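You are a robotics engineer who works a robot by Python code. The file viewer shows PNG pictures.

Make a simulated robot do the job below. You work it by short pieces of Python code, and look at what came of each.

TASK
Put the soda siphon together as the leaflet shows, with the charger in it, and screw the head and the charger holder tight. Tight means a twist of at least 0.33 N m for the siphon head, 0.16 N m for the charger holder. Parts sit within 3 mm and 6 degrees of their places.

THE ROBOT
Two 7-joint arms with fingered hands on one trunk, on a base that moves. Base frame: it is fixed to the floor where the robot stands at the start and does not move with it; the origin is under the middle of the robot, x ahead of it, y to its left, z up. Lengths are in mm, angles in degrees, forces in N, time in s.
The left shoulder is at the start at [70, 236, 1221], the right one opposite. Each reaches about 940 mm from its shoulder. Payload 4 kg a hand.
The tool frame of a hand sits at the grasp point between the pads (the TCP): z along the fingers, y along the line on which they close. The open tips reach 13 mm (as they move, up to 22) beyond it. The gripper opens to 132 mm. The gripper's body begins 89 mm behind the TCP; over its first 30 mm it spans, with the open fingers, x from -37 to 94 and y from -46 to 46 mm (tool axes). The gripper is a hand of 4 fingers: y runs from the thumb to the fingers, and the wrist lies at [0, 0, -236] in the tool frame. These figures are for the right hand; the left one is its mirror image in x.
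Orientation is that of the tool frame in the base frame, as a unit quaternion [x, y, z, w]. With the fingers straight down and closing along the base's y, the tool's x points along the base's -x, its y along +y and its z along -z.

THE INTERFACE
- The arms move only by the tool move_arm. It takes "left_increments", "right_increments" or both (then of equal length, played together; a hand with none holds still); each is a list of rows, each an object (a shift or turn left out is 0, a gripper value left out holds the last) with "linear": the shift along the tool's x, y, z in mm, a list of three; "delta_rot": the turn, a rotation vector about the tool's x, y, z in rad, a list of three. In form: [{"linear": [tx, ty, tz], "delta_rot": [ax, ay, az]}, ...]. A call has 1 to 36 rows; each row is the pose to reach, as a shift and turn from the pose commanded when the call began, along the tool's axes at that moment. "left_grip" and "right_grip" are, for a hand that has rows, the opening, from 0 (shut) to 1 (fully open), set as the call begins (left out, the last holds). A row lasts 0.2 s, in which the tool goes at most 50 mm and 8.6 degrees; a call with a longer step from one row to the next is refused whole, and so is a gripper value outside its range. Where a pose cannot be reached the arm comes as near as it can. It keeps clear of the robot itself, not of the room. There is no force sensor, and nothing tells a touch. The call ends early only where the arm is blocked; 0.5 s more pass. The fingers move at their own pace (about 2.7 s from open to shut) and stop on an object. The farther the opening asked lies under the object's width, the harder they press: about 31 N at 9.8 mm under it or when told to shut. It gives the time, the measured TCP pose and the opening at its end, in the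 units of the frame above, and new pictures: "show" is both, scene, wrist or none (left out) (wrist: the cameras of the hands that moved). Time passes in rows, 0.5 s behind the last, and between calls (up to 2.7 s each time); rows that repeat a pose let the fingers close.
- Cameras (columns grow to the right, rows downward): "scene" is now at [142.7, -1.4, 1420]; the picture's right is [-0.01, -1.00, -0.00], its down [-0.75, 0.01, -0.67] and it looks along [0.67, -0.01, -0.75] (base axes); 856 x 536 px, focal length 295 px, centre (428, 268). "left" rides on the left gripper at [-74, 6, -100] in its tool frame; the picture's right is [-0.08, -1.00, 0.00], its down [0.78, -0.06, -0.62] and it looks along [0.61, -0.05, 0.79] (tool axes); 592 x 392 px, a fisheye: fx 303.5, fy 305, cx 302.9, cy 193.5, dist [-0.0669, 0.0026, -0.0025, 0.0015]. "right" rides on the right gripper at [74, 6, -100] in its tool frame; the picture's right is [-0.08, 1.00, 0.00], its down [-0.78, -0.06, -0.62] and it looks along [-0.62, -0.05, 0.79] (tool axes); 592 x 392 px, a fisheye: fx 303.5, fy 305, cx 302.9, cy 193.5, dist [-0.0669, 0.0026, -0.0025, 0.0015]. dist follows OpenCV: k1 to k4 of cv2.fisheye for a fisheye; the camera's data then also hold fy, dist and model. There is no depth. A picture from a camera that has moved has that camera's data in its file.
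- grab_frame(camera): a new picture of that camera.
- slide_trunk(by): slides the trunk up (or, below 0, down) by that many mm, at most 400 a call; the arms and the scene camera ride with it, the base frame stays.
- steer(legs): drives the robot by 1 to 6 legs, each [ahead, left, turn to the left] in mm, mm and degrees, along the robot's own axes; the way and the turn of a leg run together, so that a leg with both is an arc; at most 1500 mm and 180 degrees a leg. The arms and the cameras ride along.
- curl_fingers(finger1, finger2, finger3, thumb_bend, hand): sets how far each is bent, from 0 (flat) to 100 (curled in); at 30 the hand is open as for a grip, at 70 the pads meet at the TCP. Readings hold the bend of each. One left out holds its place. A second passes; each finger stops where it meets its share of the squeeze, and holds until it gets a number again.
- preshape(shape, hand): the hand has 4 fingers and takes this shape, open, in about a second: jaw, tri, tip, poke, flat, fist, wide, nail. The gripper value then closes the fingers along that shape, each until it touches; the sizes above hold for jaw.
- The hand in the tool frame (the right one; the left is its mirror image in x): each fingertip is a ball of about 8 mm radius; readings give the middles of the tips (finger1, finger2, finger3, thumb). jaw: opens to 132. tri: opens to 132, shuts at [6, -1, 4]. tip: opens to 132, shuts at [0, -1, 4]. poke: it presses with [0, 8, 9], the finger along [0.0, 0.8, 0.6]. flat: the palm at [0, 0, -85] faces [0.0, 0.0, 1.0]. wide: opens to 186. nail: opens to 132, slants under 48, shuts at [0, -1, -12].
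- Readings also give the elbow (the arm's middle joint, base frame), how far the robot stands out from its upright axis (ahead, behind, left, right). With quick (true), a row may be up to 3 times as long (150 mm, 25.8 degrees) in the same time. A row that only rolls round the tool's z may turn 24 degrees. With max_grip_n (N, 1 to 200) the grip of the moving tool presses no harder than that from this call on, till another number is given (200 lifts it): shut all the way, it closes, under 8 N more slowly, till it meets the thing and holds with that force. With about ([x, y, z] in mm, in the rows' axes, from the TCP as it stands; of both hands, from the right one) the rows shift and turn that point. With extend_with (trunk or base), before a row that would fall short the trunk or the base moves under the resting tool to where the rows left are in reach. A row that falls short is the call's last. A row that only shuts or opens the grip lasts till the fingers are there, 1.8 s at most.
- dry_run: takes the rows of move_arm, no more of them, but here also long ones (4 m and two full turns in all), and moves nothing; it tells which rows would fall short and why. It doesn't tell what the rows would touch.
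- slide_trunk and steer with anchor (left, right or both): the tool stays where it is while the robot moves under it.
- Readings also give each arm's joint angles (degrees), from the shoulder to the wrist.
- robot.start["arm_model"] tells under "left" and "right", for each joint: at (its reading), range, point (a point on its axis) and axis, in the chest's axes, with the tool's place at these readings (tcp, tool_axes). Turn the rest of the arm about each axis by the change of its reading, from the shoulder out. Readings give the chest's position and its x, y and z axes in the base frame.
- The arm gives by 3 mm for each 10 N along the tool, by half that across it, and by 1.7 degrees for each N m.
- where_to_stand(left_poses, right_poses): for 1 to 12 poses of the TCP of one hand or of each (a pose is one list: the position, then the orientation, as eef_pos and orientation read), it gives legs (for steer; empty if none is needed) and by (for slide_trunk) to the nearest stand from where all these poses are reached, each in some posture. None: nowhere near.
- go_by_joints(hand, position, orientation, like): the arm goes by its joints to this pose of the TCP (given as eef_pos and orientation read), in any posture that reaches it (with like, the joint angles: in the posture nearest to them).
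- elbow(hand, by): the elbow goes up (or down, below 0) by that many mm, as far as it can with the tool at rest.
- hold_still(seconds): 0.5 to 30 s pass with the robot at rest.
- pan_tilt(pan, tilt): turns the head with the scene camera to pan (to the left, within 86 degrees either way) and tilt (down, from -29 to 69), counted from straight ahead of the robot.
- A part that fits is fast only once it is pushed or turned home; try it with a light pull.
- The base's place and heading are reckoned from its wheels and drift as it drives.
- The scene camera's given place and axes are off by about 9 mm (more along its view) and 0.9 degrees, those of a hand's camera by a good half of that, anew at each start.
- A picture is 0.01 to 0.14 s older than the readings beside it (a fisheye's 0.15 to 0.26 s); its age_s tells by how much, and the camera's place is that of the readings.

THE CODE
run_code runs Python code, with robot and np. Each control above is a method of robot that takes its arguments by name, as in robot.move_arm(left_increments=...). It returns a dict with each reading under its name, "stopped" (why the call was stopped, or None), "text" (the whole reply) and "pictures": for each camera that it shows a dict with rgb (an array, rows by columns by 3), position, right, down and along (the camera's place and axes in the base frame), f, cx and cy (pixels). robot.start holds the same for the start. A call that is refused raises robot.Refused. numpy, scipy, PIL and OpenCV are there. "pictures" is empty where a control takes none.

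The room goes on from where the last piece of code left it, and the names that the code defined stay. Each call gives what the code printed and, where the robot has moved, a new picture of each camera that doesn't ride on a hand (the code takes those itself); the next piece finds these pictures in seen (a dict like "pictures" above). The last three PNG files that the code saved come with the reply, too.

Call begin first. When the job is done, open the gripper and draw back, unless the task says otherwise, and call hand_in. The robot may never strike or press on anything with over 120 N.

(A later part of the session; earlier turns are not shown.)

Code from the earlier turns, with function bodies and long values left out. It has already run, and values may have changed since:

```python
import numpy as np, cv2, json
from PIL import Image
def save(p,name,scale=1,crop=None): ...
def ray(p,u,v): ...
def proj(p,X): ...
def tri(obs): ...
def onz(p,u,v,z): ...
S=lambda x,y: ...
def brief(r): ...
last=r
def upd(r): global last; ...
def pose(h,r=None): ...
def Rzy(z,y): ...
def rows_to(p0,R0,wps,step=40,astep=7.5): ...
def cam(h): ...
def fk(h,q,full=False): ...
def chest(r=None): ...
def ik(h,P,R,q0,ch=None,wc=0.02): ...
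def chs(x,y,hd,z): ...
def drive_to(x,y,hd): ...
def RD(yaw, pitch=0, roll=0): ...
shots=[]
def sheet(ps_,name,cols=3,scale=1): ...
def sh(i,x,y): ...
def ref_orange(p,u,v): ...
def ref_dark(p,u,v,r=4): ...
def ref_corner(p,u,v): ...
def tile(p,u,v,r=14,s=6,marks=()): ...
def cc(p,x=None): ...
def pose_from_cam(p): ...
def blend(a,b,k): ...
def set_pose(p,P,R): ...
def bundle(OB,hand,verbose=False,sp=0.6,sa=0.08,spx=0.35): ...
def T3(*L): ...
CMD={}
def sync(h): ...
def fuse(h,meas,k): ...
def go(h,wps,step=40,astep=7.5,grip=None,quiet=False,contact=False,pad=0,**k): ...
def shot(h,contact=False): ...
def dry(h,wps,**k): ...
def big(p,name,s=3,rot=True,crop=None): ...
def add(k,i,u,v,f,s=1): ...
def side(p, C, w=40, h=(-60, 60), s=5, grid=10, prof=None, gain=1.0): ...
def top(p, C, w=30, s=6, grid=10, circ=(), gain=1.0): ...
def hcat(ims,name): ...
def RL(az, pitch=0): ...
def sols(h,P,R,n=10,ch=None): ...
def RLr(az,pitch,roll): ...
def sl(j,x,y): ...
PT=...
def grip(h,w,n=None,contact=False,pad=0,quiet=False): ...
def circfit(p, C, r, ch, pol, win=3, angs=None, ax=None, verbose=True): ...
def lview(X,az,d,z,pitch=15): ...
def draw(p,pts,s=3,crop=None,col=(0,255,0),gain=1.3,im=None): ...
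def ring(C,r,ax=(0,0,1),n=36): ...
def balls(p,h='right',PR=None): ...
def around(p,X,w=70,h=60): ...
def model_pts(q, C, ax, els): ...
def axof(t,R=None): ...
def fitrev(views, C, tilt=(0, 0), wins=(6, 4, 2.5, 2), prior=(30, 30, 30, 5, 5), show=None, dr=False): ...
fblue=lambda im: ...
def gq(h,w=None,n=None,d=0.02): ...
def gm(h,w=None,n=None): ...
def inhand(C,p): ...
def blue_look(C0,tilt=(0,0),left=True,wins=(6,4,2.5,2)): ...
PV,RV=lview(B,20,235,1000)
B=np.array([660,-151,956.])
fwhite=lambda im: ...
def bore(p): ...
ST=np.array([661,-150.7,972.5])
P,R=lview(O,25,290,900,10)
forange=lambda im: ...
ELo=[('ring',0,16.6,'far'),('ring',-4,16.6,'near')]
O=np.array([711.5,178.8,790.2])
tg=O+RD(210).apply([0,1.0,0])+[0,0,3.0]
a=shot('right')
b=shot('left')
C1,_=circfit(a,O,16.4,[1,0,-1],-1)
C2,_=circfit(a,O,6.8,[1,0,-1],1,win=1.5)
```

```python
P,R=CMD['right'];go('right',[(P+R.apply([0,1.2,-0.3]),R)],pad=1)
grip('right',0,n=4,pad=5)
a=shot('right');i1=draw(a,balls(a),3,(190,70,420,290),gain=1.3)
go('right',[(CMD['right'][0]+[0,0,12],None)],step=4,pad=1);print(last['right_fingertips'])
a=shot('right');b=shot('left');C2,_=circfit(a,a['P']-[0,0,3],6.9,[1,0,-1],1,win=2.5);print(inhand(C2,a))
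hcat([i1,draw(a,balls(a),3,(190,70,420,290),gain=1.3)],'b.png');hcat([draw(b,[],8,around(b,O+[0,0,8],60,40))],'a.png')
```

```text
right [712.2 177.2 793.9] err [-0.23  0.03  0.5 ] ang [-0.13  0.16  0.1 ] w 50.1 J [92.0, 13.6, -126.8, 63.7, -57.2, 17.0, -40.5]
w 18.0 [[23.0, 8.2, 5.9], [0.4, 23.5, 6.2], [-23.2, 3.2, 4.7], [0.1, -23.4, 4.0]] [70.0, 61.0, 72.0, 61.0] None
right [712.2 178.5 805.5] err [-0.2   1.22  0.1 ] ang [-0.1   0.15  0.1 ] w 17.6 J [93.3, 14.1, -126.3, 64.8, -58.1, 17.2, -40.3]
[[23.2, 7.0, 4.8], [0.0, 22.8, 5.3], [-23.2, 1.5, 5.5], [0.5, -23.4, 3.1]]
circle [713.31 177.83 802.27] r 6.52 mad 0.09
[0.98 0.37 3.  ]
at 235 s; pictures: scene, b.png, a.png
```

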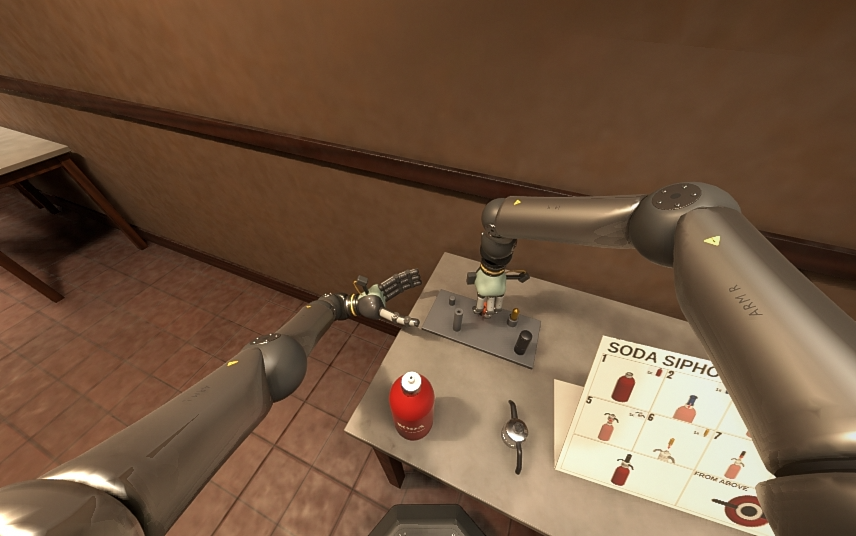

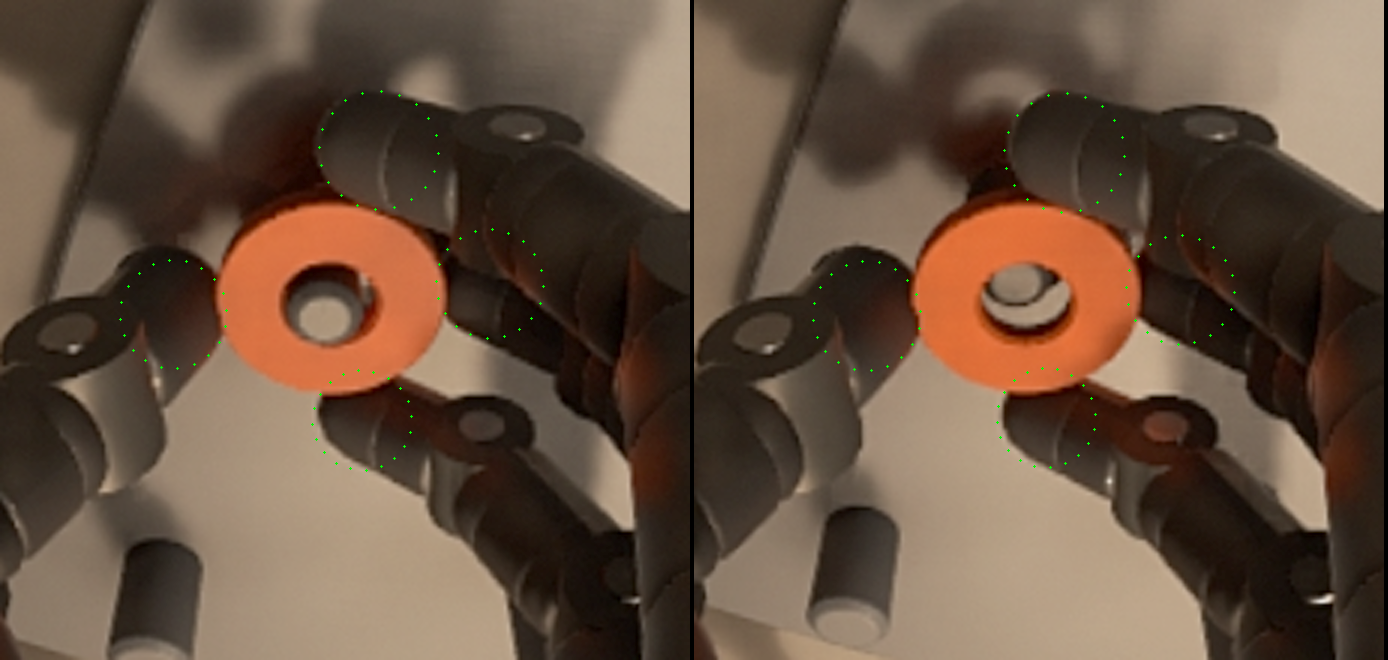

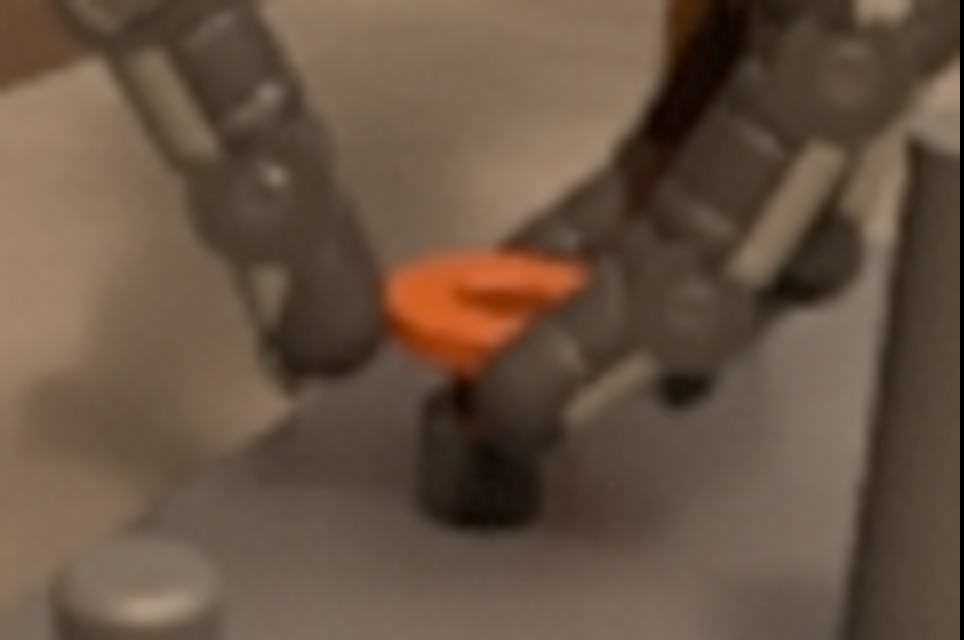

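```python
go('left',[((480,30,930),RL(27,12)),((490,-200,960),RL(20,15)),(PV,RV)],pad=1)
P=CMD['right'][0]
go('right',[(P+[0,0,60],None,15),((P[0],P[1],1020),None,30),((ST[0],ST[1],1020),RD(290),30),((ST[0],ST[1],990),RD(290),10)],pad=2)
a=shot('right');b=shot('left')
C1,_=circfit(a,a['P']-[0,0,2.5],16.5,[1,0,-1],-1,angs=range(130,450,5));C2,_=circfit(a,a['P']-[0,0,2.5],6.9,[1,0,-1],1,win=2.5);print(inhand(C1,a),inhand(C2,a),CMD['right'][0])
hcat([draw(a,ring(ST,5.75),4,(200,60,400,260),gain=1.3),side(b,ST,40,(-40,45),8,gain=1.3)],'a.png')
```

```text
left [ 550.6 -200.7  956.3] err [ 0.11 -3.77  1.9 ] ang [0.27 0.28 0.09] w 131.8 J [29.3, 68.8, -76.4, 103.0, 4.1, 70.5, 136.4]
right [ 660.  -152.1  988.3] err [-1.  -1.4 -1.7] ang [-0.09  0.07 -0.21] w 17.6 J [121.0, 4.7, -108.8, 121.1, -60.4, 18.3, -58.6]
circle [ 660.58 -150.65  986.55] r 16.17 mad 0.26
circle [ 660.31 -150.36  986.55] r 7.34 mad 0.19
[0.7  0.48 2.5 ] [1.07 0.33 2.5 ] [ 660.66 -151.12  989.49]
at 245 s; pictures: scene, a.png
```

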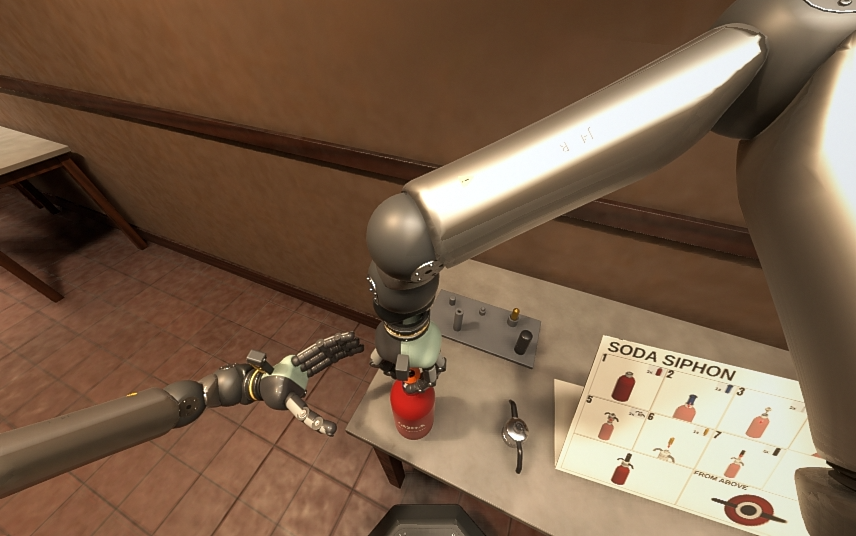

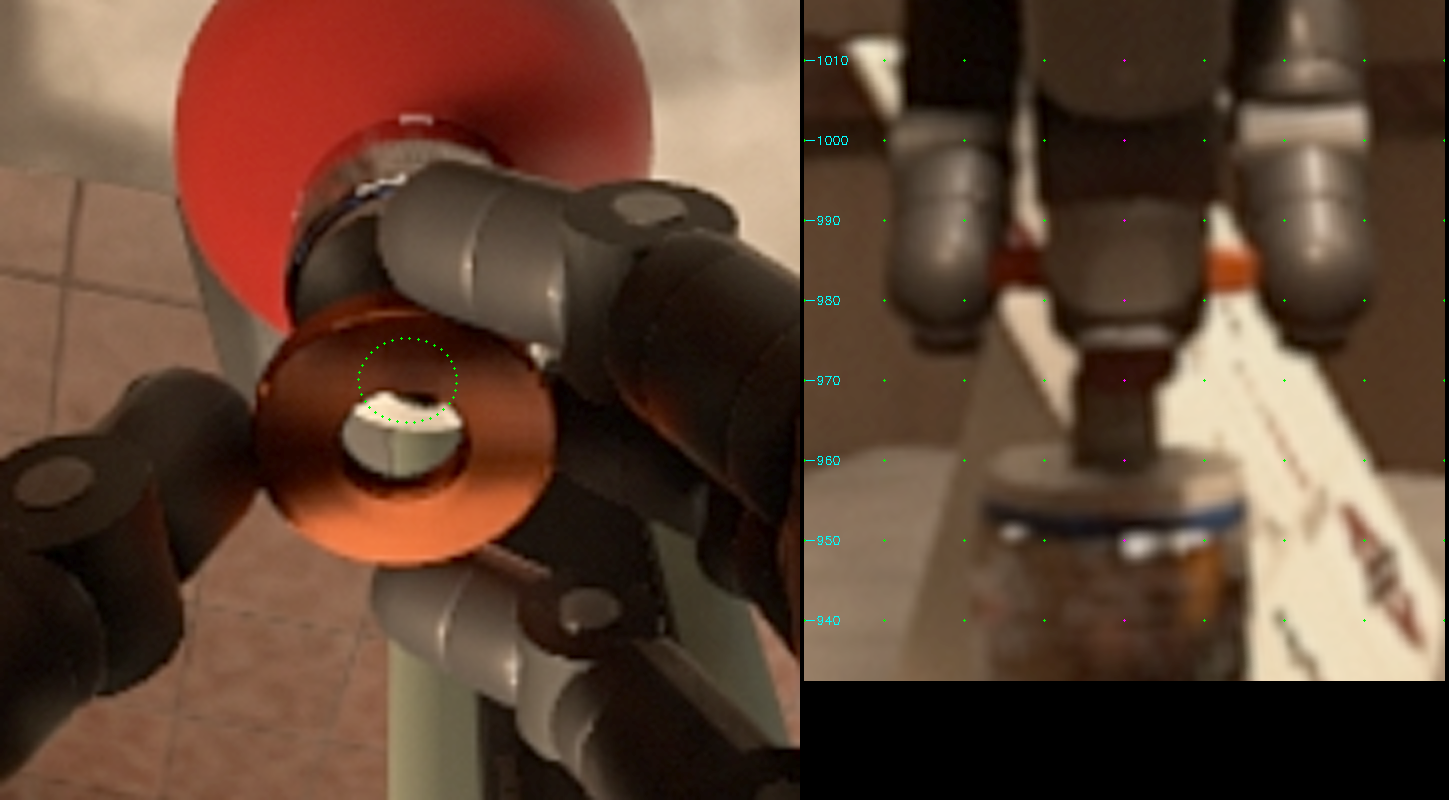

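```python
P=CMD['right'][0]
go('right',[(P+[0.3,1.45,0],None),(P+[0.3,1.45,-7],None)],step=3,pad=2)
a=shot('right');b=shot('left')
hcat([draw(a,[],7,(245,115,360,225),gain=1.6),side(b,ST,40,(-40,45),8,gain=1.6)],'a.png')
```

```text
right [ 661.4 -150.6  982.5] err [ 0.44 -0.93  0.01] ang [-0.07  0.04 -0.15] w 17.6 J [120.3, 4.8, -109.4, 121.2, -60.2, 17.4, -58.8]
at 246 s; pictures: scene, a.png
```

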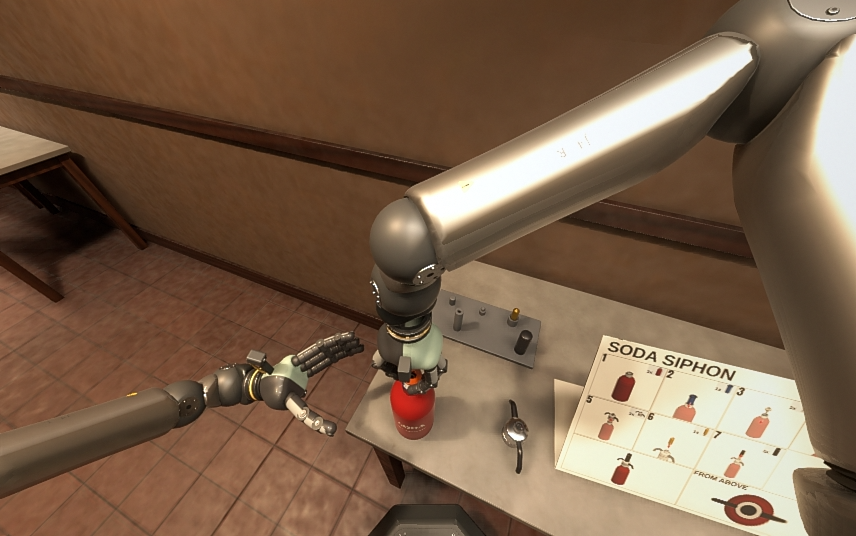

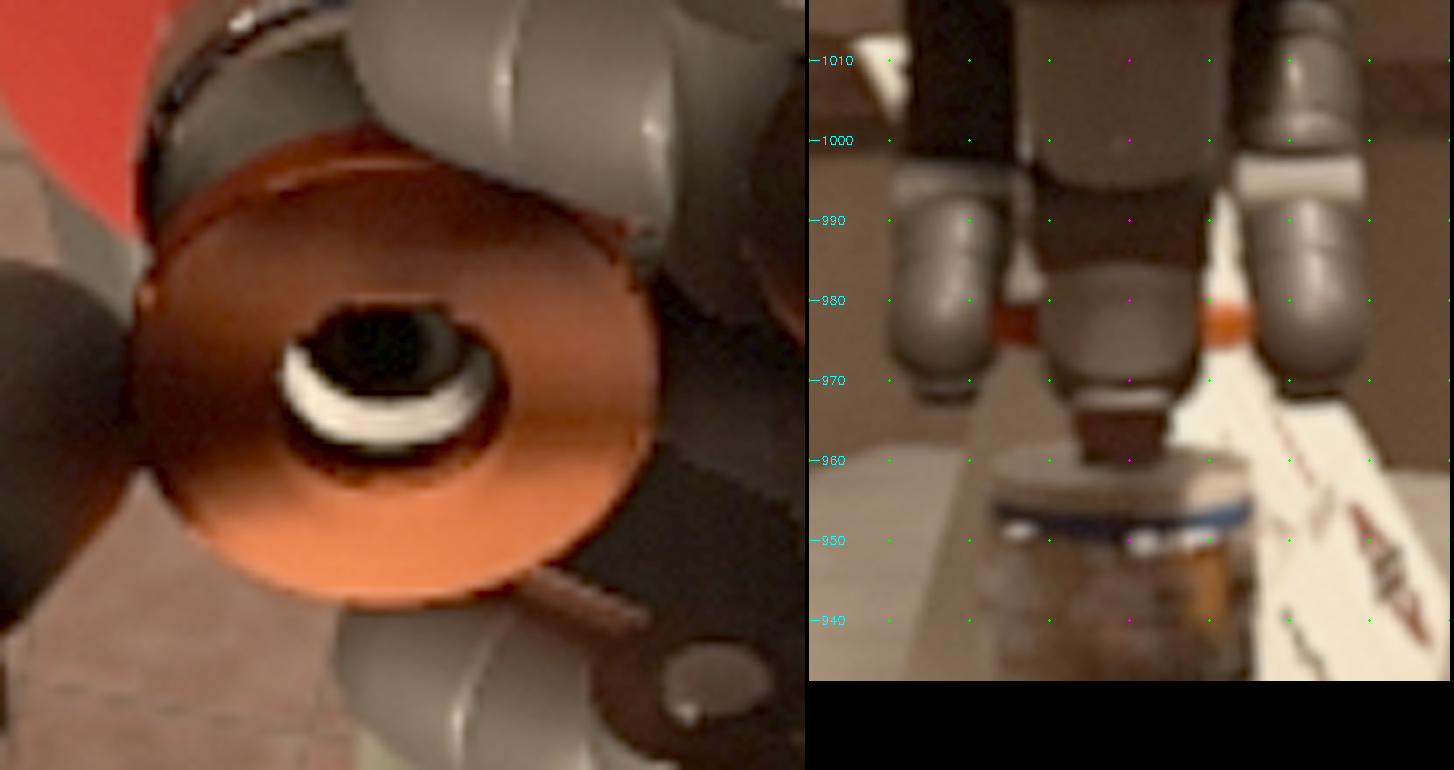

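```python
P,R=CMD['right'];d=R.apply([0,-0.4,0])
go('right',[(P+d,None),(P+d+[0,0,-13.5],None)],step=2,pad=1,contact=True)
a=shot('right',True);i1=draw(a,[],5,(245,115,360,225),gain=1.6)
grip('right',56,pad=3)
go('right',[(P+[0,0,25],None,10)],pad=1)
a=shot('right');b=shot('left')
hcat([i1,draw(a,[],5,(245,75,360,205),gain=1.4),side(b,ST,35,(-40,25),8,gain=1.4)],'a.png')
```

```text
right [ 660.7 -149.7  969. ] err [-0.05  0.34  0.07] ang [-0.06  0.04 -0.12] w 17.6 J [118.8, 4.0, -110.6, 120.6, -59.8, 15.6, -59.0]
w 56.6 [[22.9, 35.6, 4.6], [0.2, 35.2, 5.2], [-22.8, 34.9, 5.3], [-0.3, -37.4, 4.3]] [53.0, 53.0, 54.0, 53.0] None
right [ 660.5 -151.1 1009.6] err [-0.63 -1.2   2.17] ang [-0.06  0.04 -0.12] w 56.1 J [122.7, 6.1, -106.8, 121.2, -61.8, 21.0, -59.1]
at 252 s; pictures: scene, a.png
```

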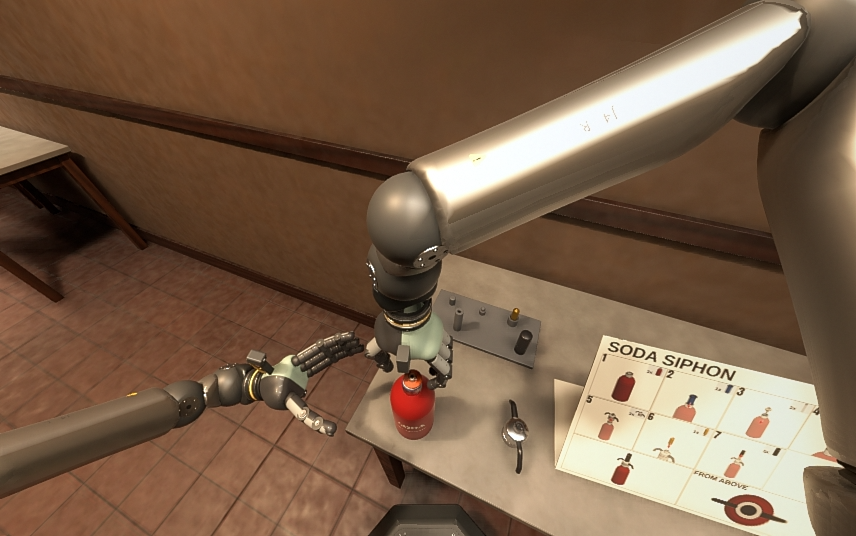

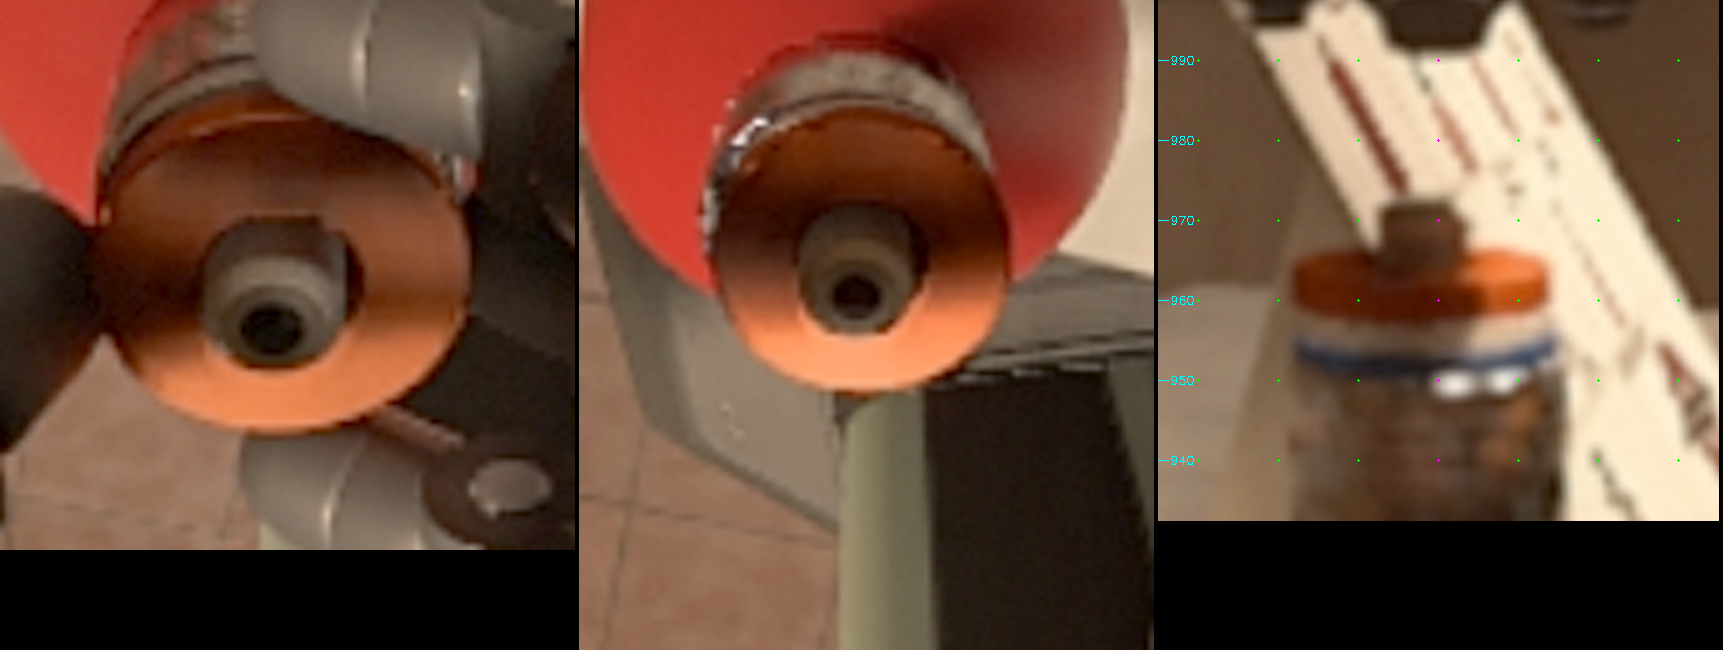

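```python
H=np.array([870,-96,800.])
go('right',[((680,-140,1040),None),((790,-70,1040),RD(340,0))],pad=1);h0=shot('right')
go('right',[((800,-70,900),RD(345,0))],step=25,pad=1);h1=shot('right')
go('right',[((800,-70,1000),RD(345,0))],step=25,pad=0)
go('right',[((840,-96,1060),RD(220,0))]);go('right',[((860,-96,1060),RD(95,0)),((862,-96,920),RD(95,0),25)],pad=1);h2=shot('right')
hcat([draw(p,[],5,around(p,H,75,75),gain=1.3) for p in(h1,h2)],'a.png')
print(h1['id'],h2['id'],around(h1,H,75,75),around(h2,H,75,75))
```

```text
right [ 789.4  -69.7 1038.8] err [-0.6  0.3 -1.2] ang [0.25 0.07 0.42] w 56.1 J [133.3, 30.6, -116.9, 134.1, -62.4, 24.0, -124.7]
right [802.  -69.4 900.5] err [2.  0.6 0.5] ang [ 0.31 -0.27  0.18] w 56.1 J [116.2, 26.1, -128.4, 132.1, -55.7, 1.1, -131.7]
right [ 799.9  -67.5 1000.6] err [-0.1  2.5  0.6] ang [ 0.21 -0.14  0.05] w 56.1 J [129.5, 30.5, -120.8, 135.6, -60.4, 17.2, -129.6]
right [ 840.1  -95.6 1059.9] err [ 0.1  0.4 -0.1] ang [-0.07 -0.15 -0.12] w 56.1 J [137.0, 39.4, -112.5, 143.8, -66.1, 28.0, -1.5]
!! ['right hand out of reach, approached as far as the arm can: row 8 (row 8: joint 4, 5 at its end (1 is at the shoulder); short by 3.0 mm and 7.0 degrees)'] None
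right [ 848.4  -94.2 1061.8] err [-13.6   1.8 141.8] ang [-0.45  0.41 72.95] w 56.1 J [118.6, 44.3, -90.8, 144.1, -83.8, 27.7, 48.4]
90 91 (222, 105, 372, 255) (219, 0, 369, 150)
at 263 s; pictures: scene, a.png
```

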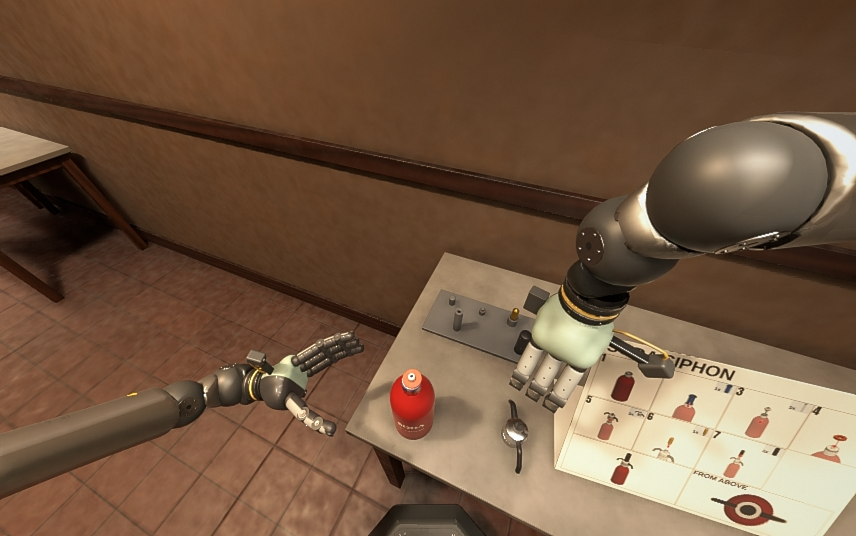

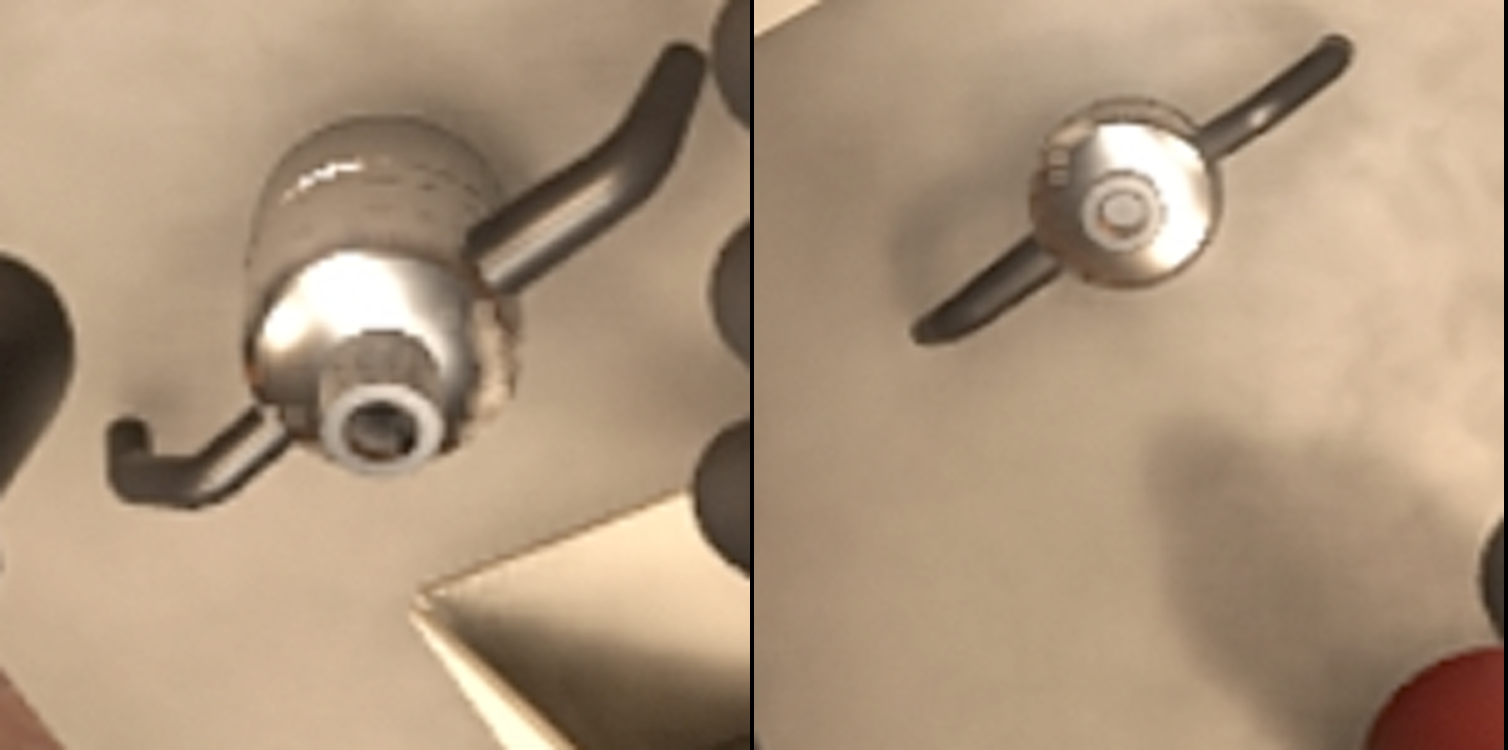

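```python
A1=lambda x,y:(cc(h1),222+(x+.5)/5-.5,105+(y+.5)/5-.5);A2=lambda x,y:(cc(h2),219+(x-754+.5)/5-.5,0+(y+.5)/5-.5)
Hp,e=tri([A1(382,428),A2(1122,212)]);print('port',Hp,e)
print('spout tip',tri([A1(683,57),A2(922,333)]),'lever tip',tri([A1(128,432),A2(1335,45)]))
print('spout knee',tri([A1(635,172),A2(975,298)]),'lever knee',tri([A1(190,483),A2(1265,113)]))
ims=[side(shots[i],Hp,85,(-70,25),4,gain=1.3) for i in(3,4)]+[top(h2,Hp,70,4,circ=[9.5,22])]
hcat(ims,'a.png')
hcat([side(shots[i],Hp,80,(-80,25),5,gain=1.3) for i in(h1['id'],16)],'b.png')
```

```text
port [867.3  -93.58 817.75] [1.1, 1.1]
spout tip (array([844.38, -30.35, 769.21]), [1.8, 1.8]) lever tip (array([ 890.41, -157.09,  762.96]), [1.4, 1.4])
spout knee (array([852.83, -47.11, 786.86]), [1.3, 1.3]) lever knee (array([ 879.67, -133.04,  801.23]), [2.1, 2.1])
at 263 s; pictures: a.png, b.png
```

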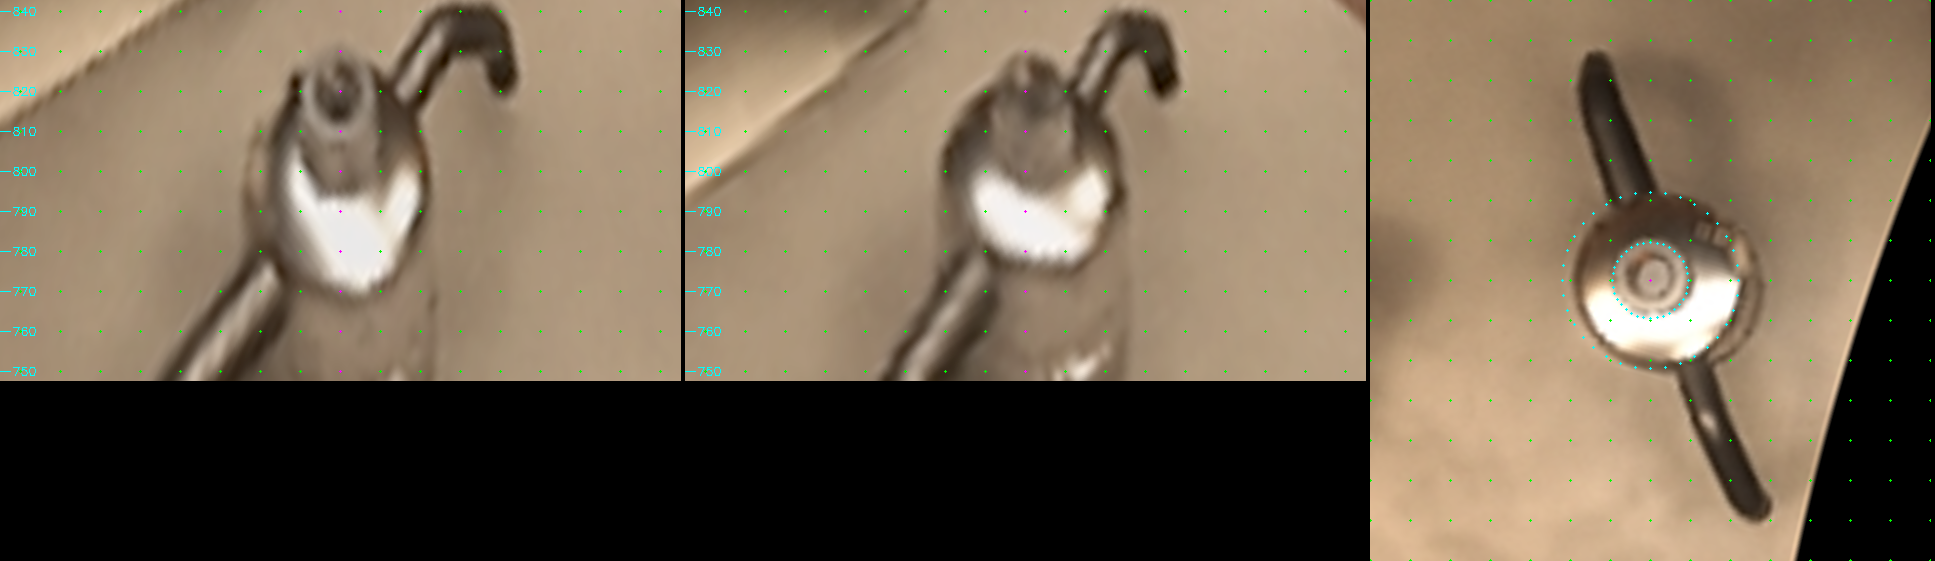

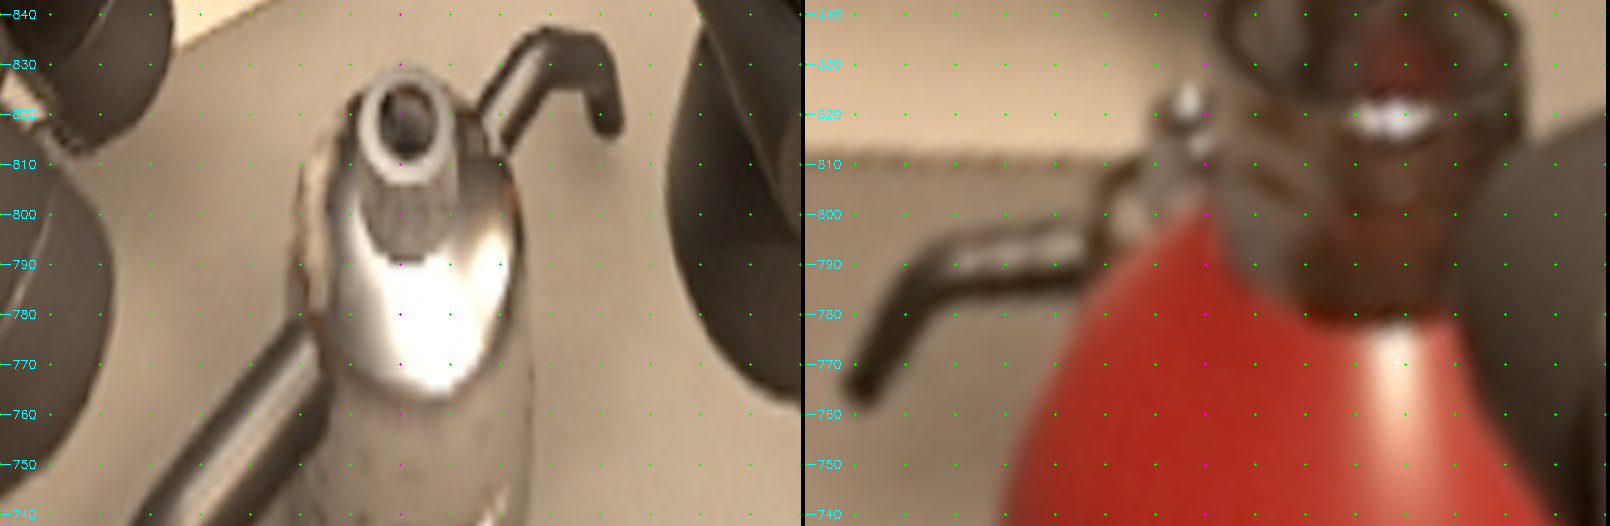

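```python
go('right',[((770,-60,1030),RD(170))])
r=upd(robot.slide_trunk(by=55));sync('left');sync('right')
r=upd(robot.elbow(hand='right',by=60));brief(r);sync('right')
H=np.array([867.5,-94,819.])
dry('right',[((790,-60,1000),RD(110)),((820,-80,900),RD(110)),((867.5,-94,870),RD(110)),((867.5,-94,788),RD(110))],step=40,astep=8);
```

```text
right [ 771.2  -59.2 1031.1] err [1.2 0.8 1.1] ang [ 0.21 -0.25  0.02] w 56.1 J [124.5, 29.6, -109.7, 129.3, -69.9, 21.6, 43.4]
t 266.3 stopped None
left [551.3, -200.5, 1012.0] [-0.105, 0.6, 0.139, 0.781] 131.8 jaw J [29.1, 68.6, -76.3, 102.8, 4.2, 70.7, 136.7] E [279.5, -556.8, 1177.2]
right [769.4, -59.8, 1085.2] [0.996, -0.087, 0.002, -0.003] 56.1 jaw J [136.9, 24.1, -124.6, 130.2, -53.9, 24.4, 45.9] E [1027.2, -34.8, 1529.6]
base [837.7, -463.3, 115.4] chest [836.7, -462.1, 1304.1]
16 every row is in reach
right fingertips at the last pose, as now bent (base frame): [[842.0, -127.0, 782.0], [834.0, -106.0, 782.0], [827.0, -84.0, 782.0], [903.0, -80.0, 783.0]]
at 266 s; pictures: scene
```

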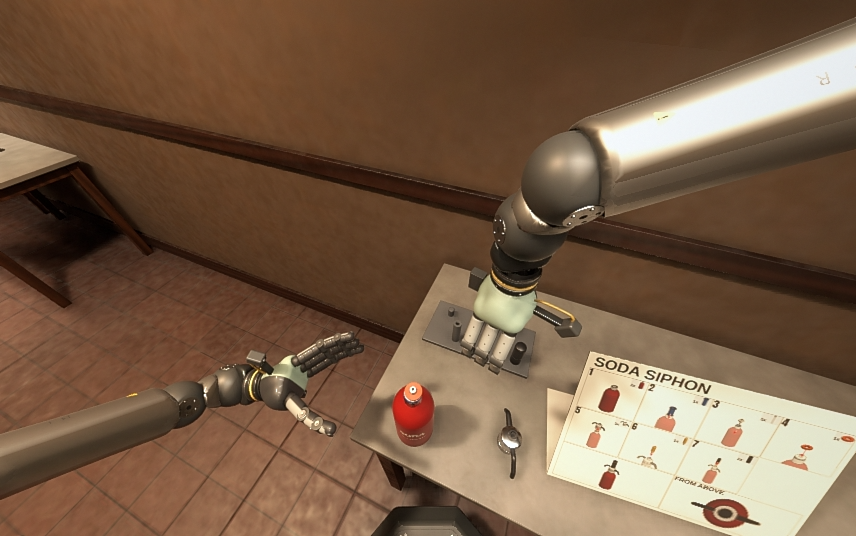

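```python
go('right',[((790,-60,1000),RD(110)),((820,-85,900),RD(110)),((845,-102,860),RD(110),20)],pad=1,grip=60/132)
h3=shot('right')
c1=onz(*A1(411,598),760);print('corner',c1,onz(*A1(411,598),757))
ed=np.array([c1+(PT['leafT']-c1)*t for t in np.linspace(0,1,27)])
Image.fromarray(draw(h3,np.vstack([ed,ring(H,9.5),ring(H-[0,0,62],23),ring(H-[0,0,23],23)]),3,gain=1.2)).save('a.png')
```

```text
right [ 846.8 -102.2  858.7] err [ 1.8 -0.2 -1.3] ang [-0.06  0.32 -0.05] w 59.4 J [95.5, 32.7, -127.7, 132.7, -59.8, -19.3, 98.2]
corner [ 955.64 -119.87  760.  ] [ 958.37 -120.78  757.  ]
at 270 s; pictures: scene, a.png
```

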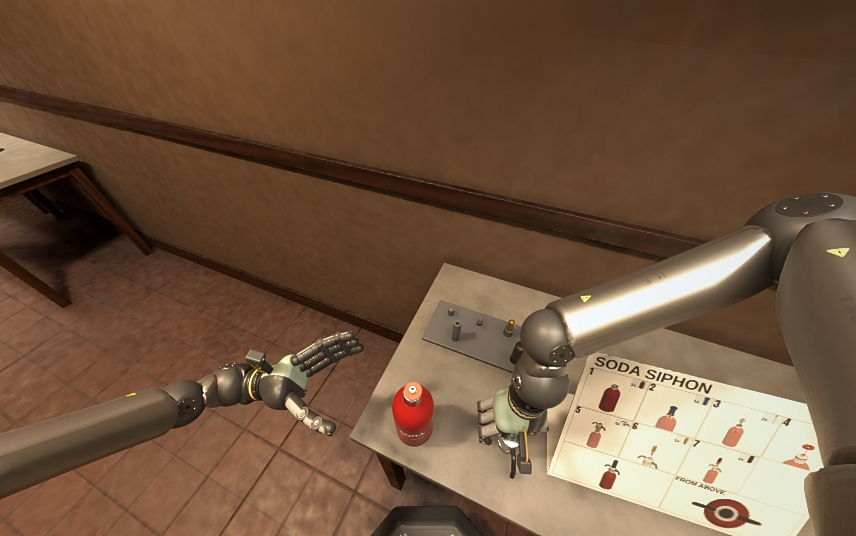

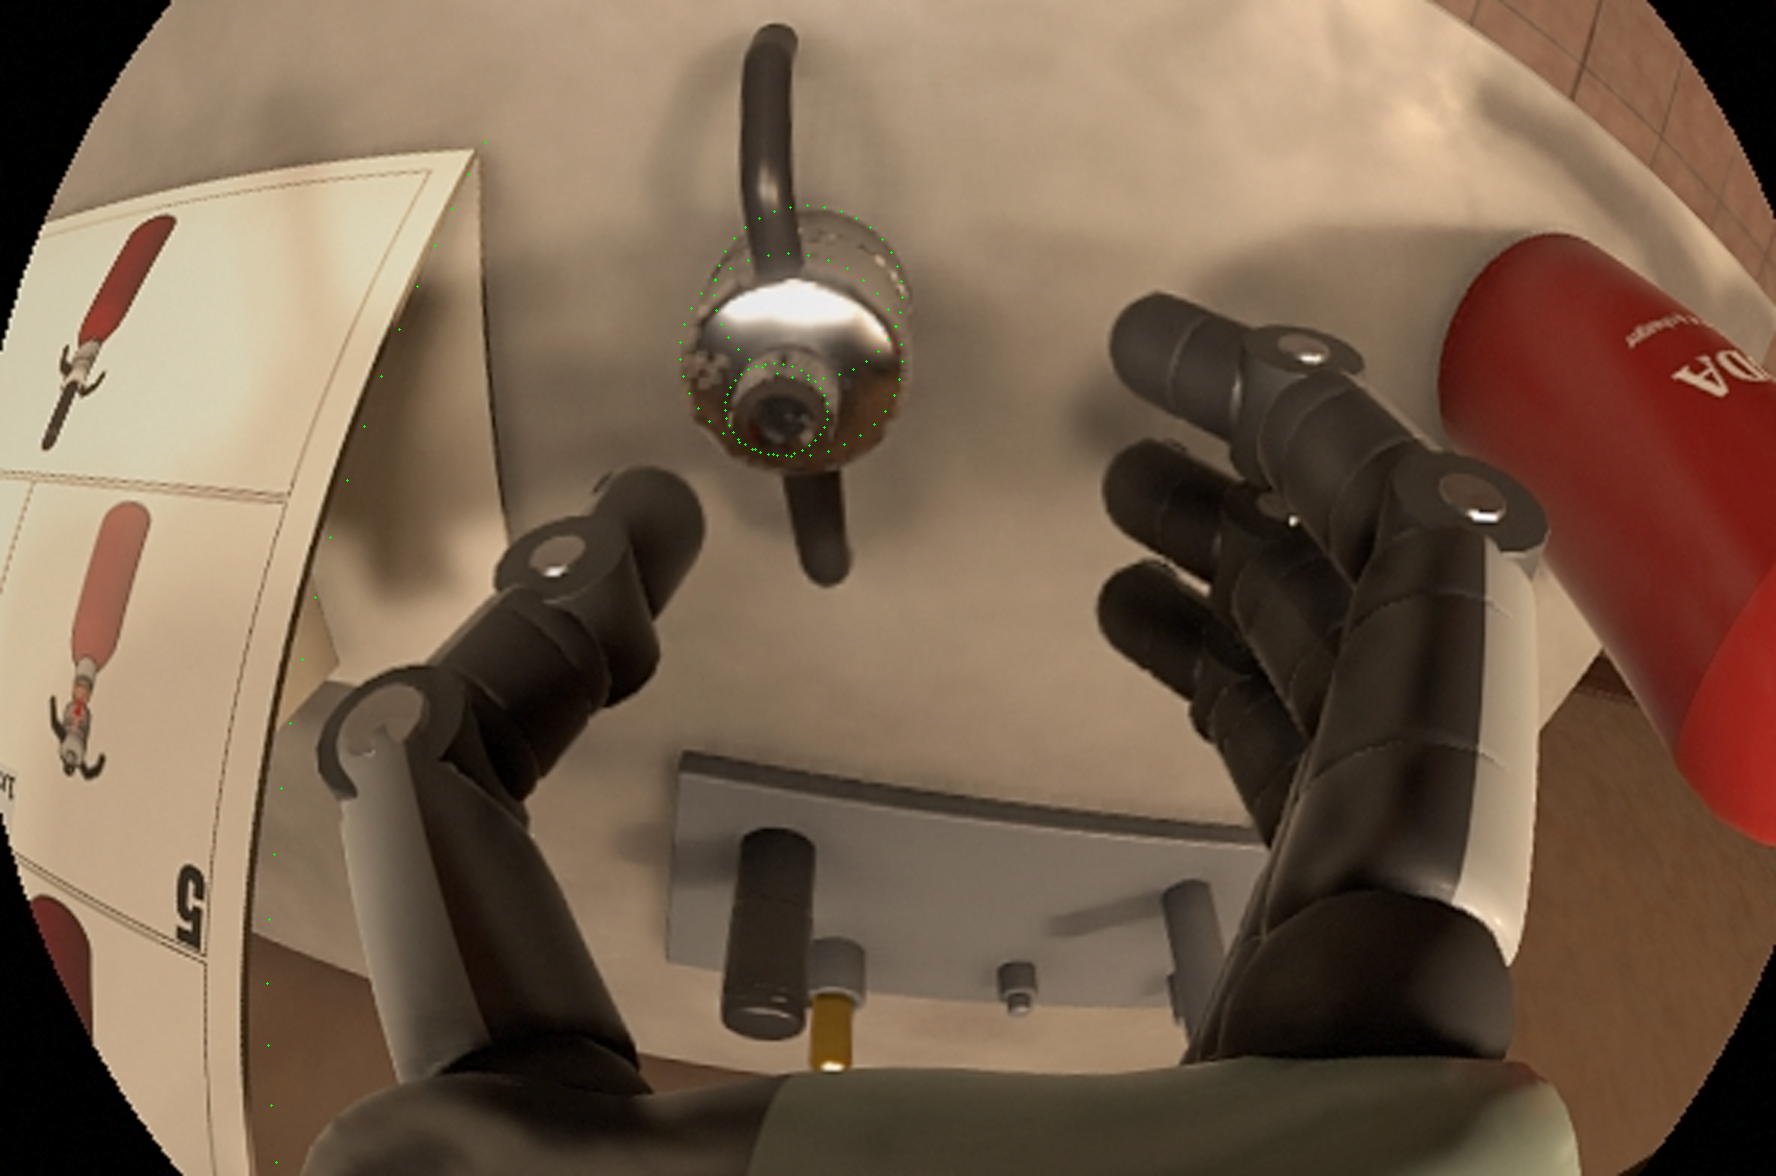

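```python
A3=lambda x,y:(cc(h3),(x+.5)/3-.5,(y+.5)/3-.5)
print('corner',tri([A1(411,598),A3(473,149)]))
Hp,e=tri([A1(382,428),A2(1122,212),A3(781,415)]);print('port',Hp,e)
print('lever',tri([A1(128,432),A2(1335,45),A3(777,38)]),'spout',tri([A1(683,57),A2(922,333),A3(826,565)]))
H=Hp
R=RD(109);tg=H+R.apply([0,0.8,0])
go('right',[((tg[0],tg[1],850),R),((tg[0],tg[1],815),R)],step=12,pad=1)
h4=shot('right')
Image.fromarray(draw(h4,np.vstack([ring(H,9.5),ring([H[0],H[1],757],23),ring([H[0],H[1],796],23)]),3,gain=1.2)).save('a.png')
```

```text
corner (array([ 957.04, -119.06,  760.45]), [1.6, 1.6])
port [866.83 -93.37 818.54] [1.2, 1.3, 0.6]
lever (array([ 889.65, -156.46,  764.07]), [1.5, 1.7, 1.0]) spout (array([844.75, -29.94, 772.9 ]), [3.3, 0.9, 2.5])
right [867.1 -90.3 813.7] err [ 1.03  3.33 -1.3 ] ang [-0.09  0.07 -0.04] w 59.4 J [85.4, 38.1, -125.8, 126.5, -59.1, -25.0, 88.7]
at 272 s; pictures: scene, a.png
```

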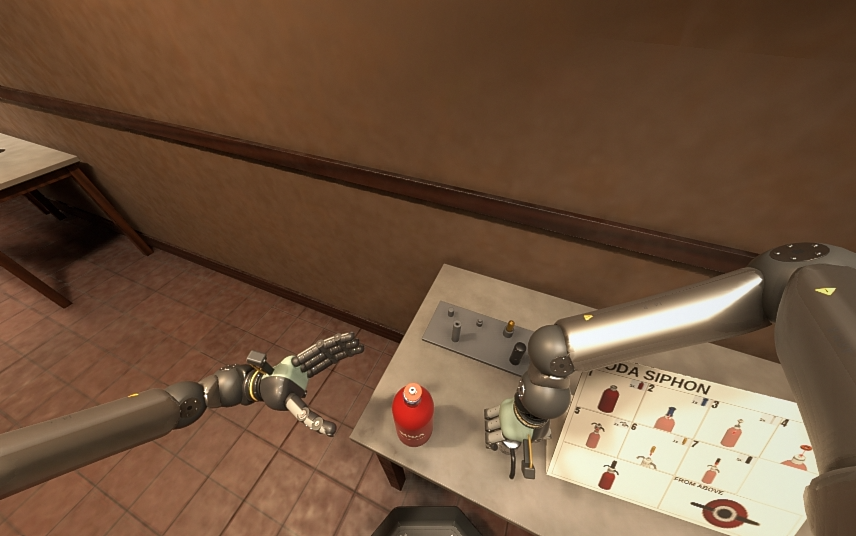

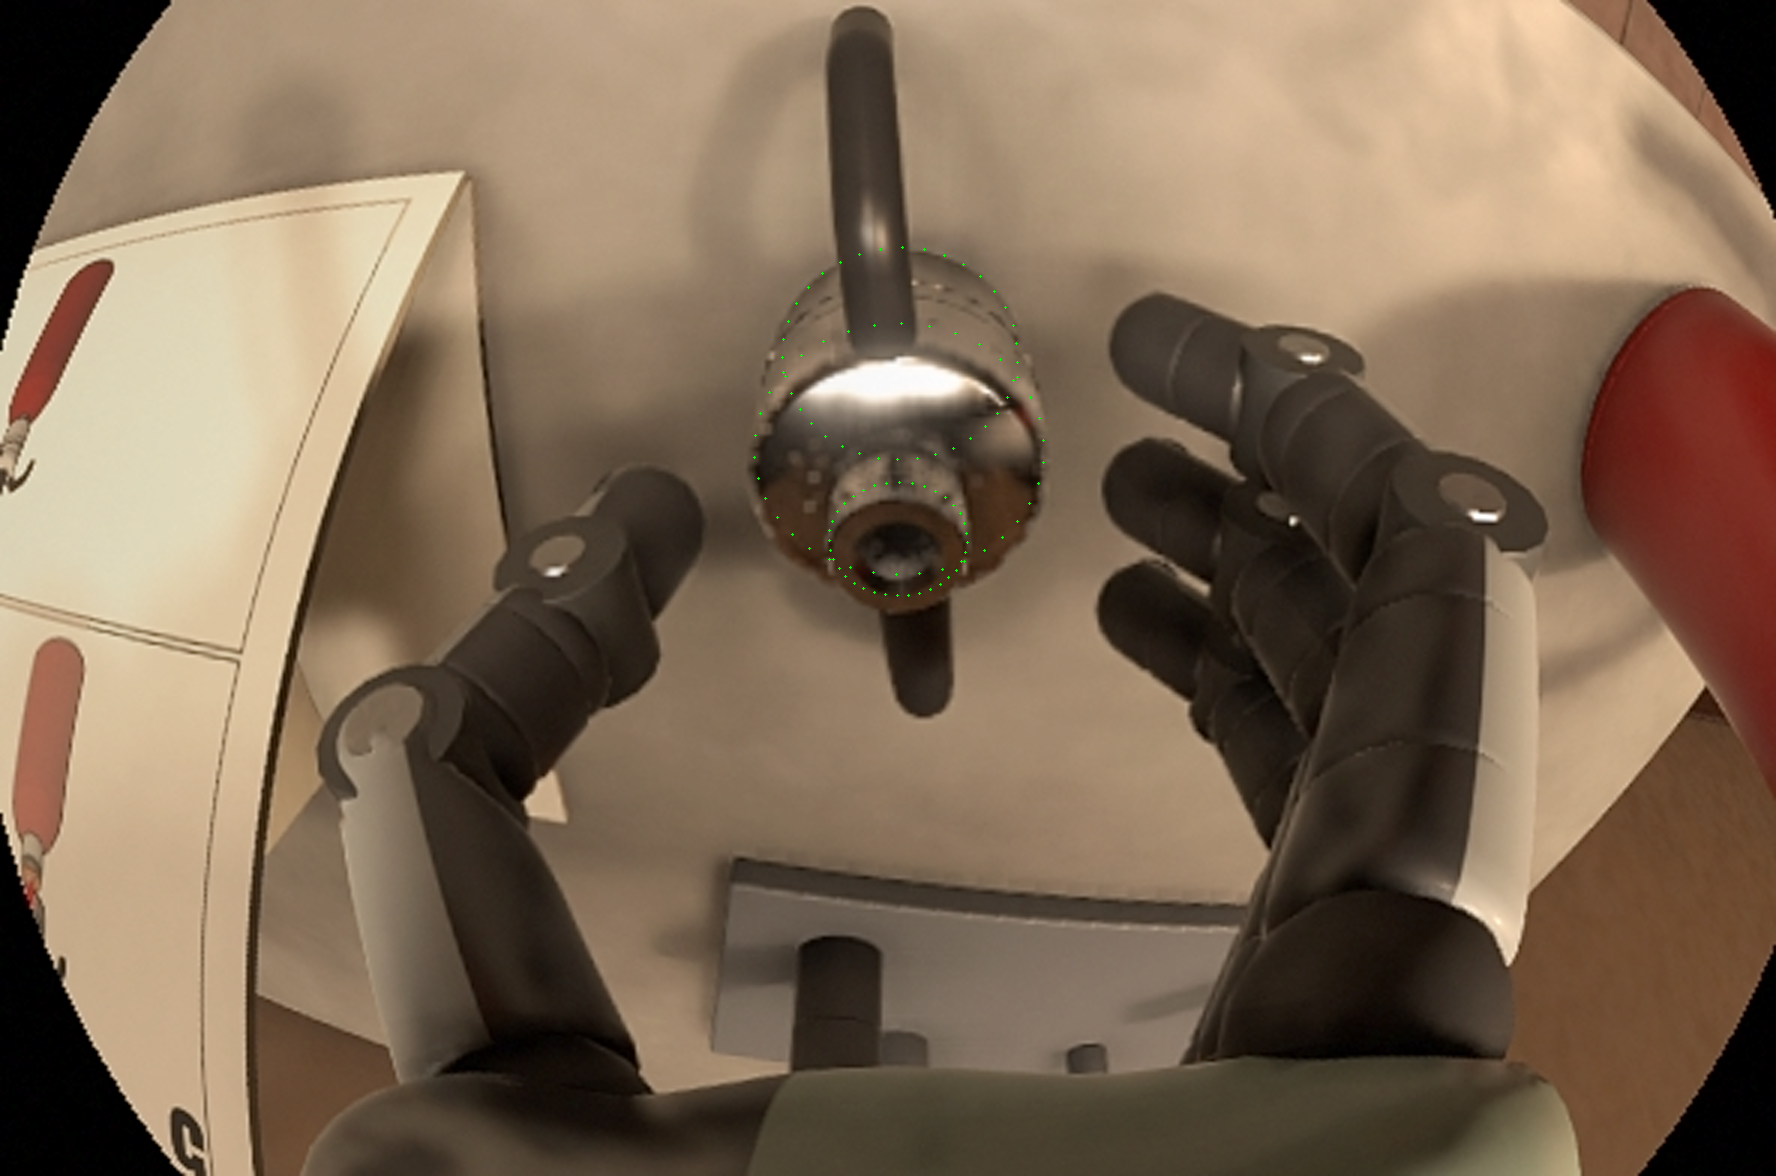

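```python
P,R=CMD['right']
go('right',[((P[0]-0.2,P[1]+0.7,792),R)],step=8,pad=1)
h5=shot('right');i1=draw(h5,[],3,(200,40,410,270),gain=1.2)
grip('right',0,n=15,pad=5)
h6=shot('right');i2=draw(h6,[],3,(200,40,410,270),gain=1.2)
go('right',[(CMD['right'][0]+[0,0,15],None)],step=5,pad=2);print(last['right_fingertips'])
h7=shot('right');i3=draw(h7,[],3,(200,40,410,270),gain=1.2)
hcat([i1,i2,i3],'a.png')
```

```text
right [865.2 -92.6 792. ] err [-0.81 -0.27  0.  ] ang [-0.06  0.05 -0.02] w 59.4 J [82.3, 37.4, -126.4, 123.4, -56.8, -26.7, 86.0]
w 36.8 [[23.0, 16.7, 5.4], [-0.1, 29.2, 5.2], [-23.9, 19.5, 4.8], [0.0, -32.7, 2.8]] [65.0, 57.0, 64.0, 56.0] None
right [866.  -91.3 807.3] err [0.26 1.34 0.34] ang [-0.04  0.01 -0.05] w 35.7 J [84.1, 38.0, -125.5, 125.6, -58.8, -25.7, 87.9]
[[22.8, 15.6, 4.9], [0.8, 28.3, 5.0], [-22.2, 18.5, 5.3], [-0.1, -32.2, 3.0]]
at 276 s; pictures: scene, a.png
```

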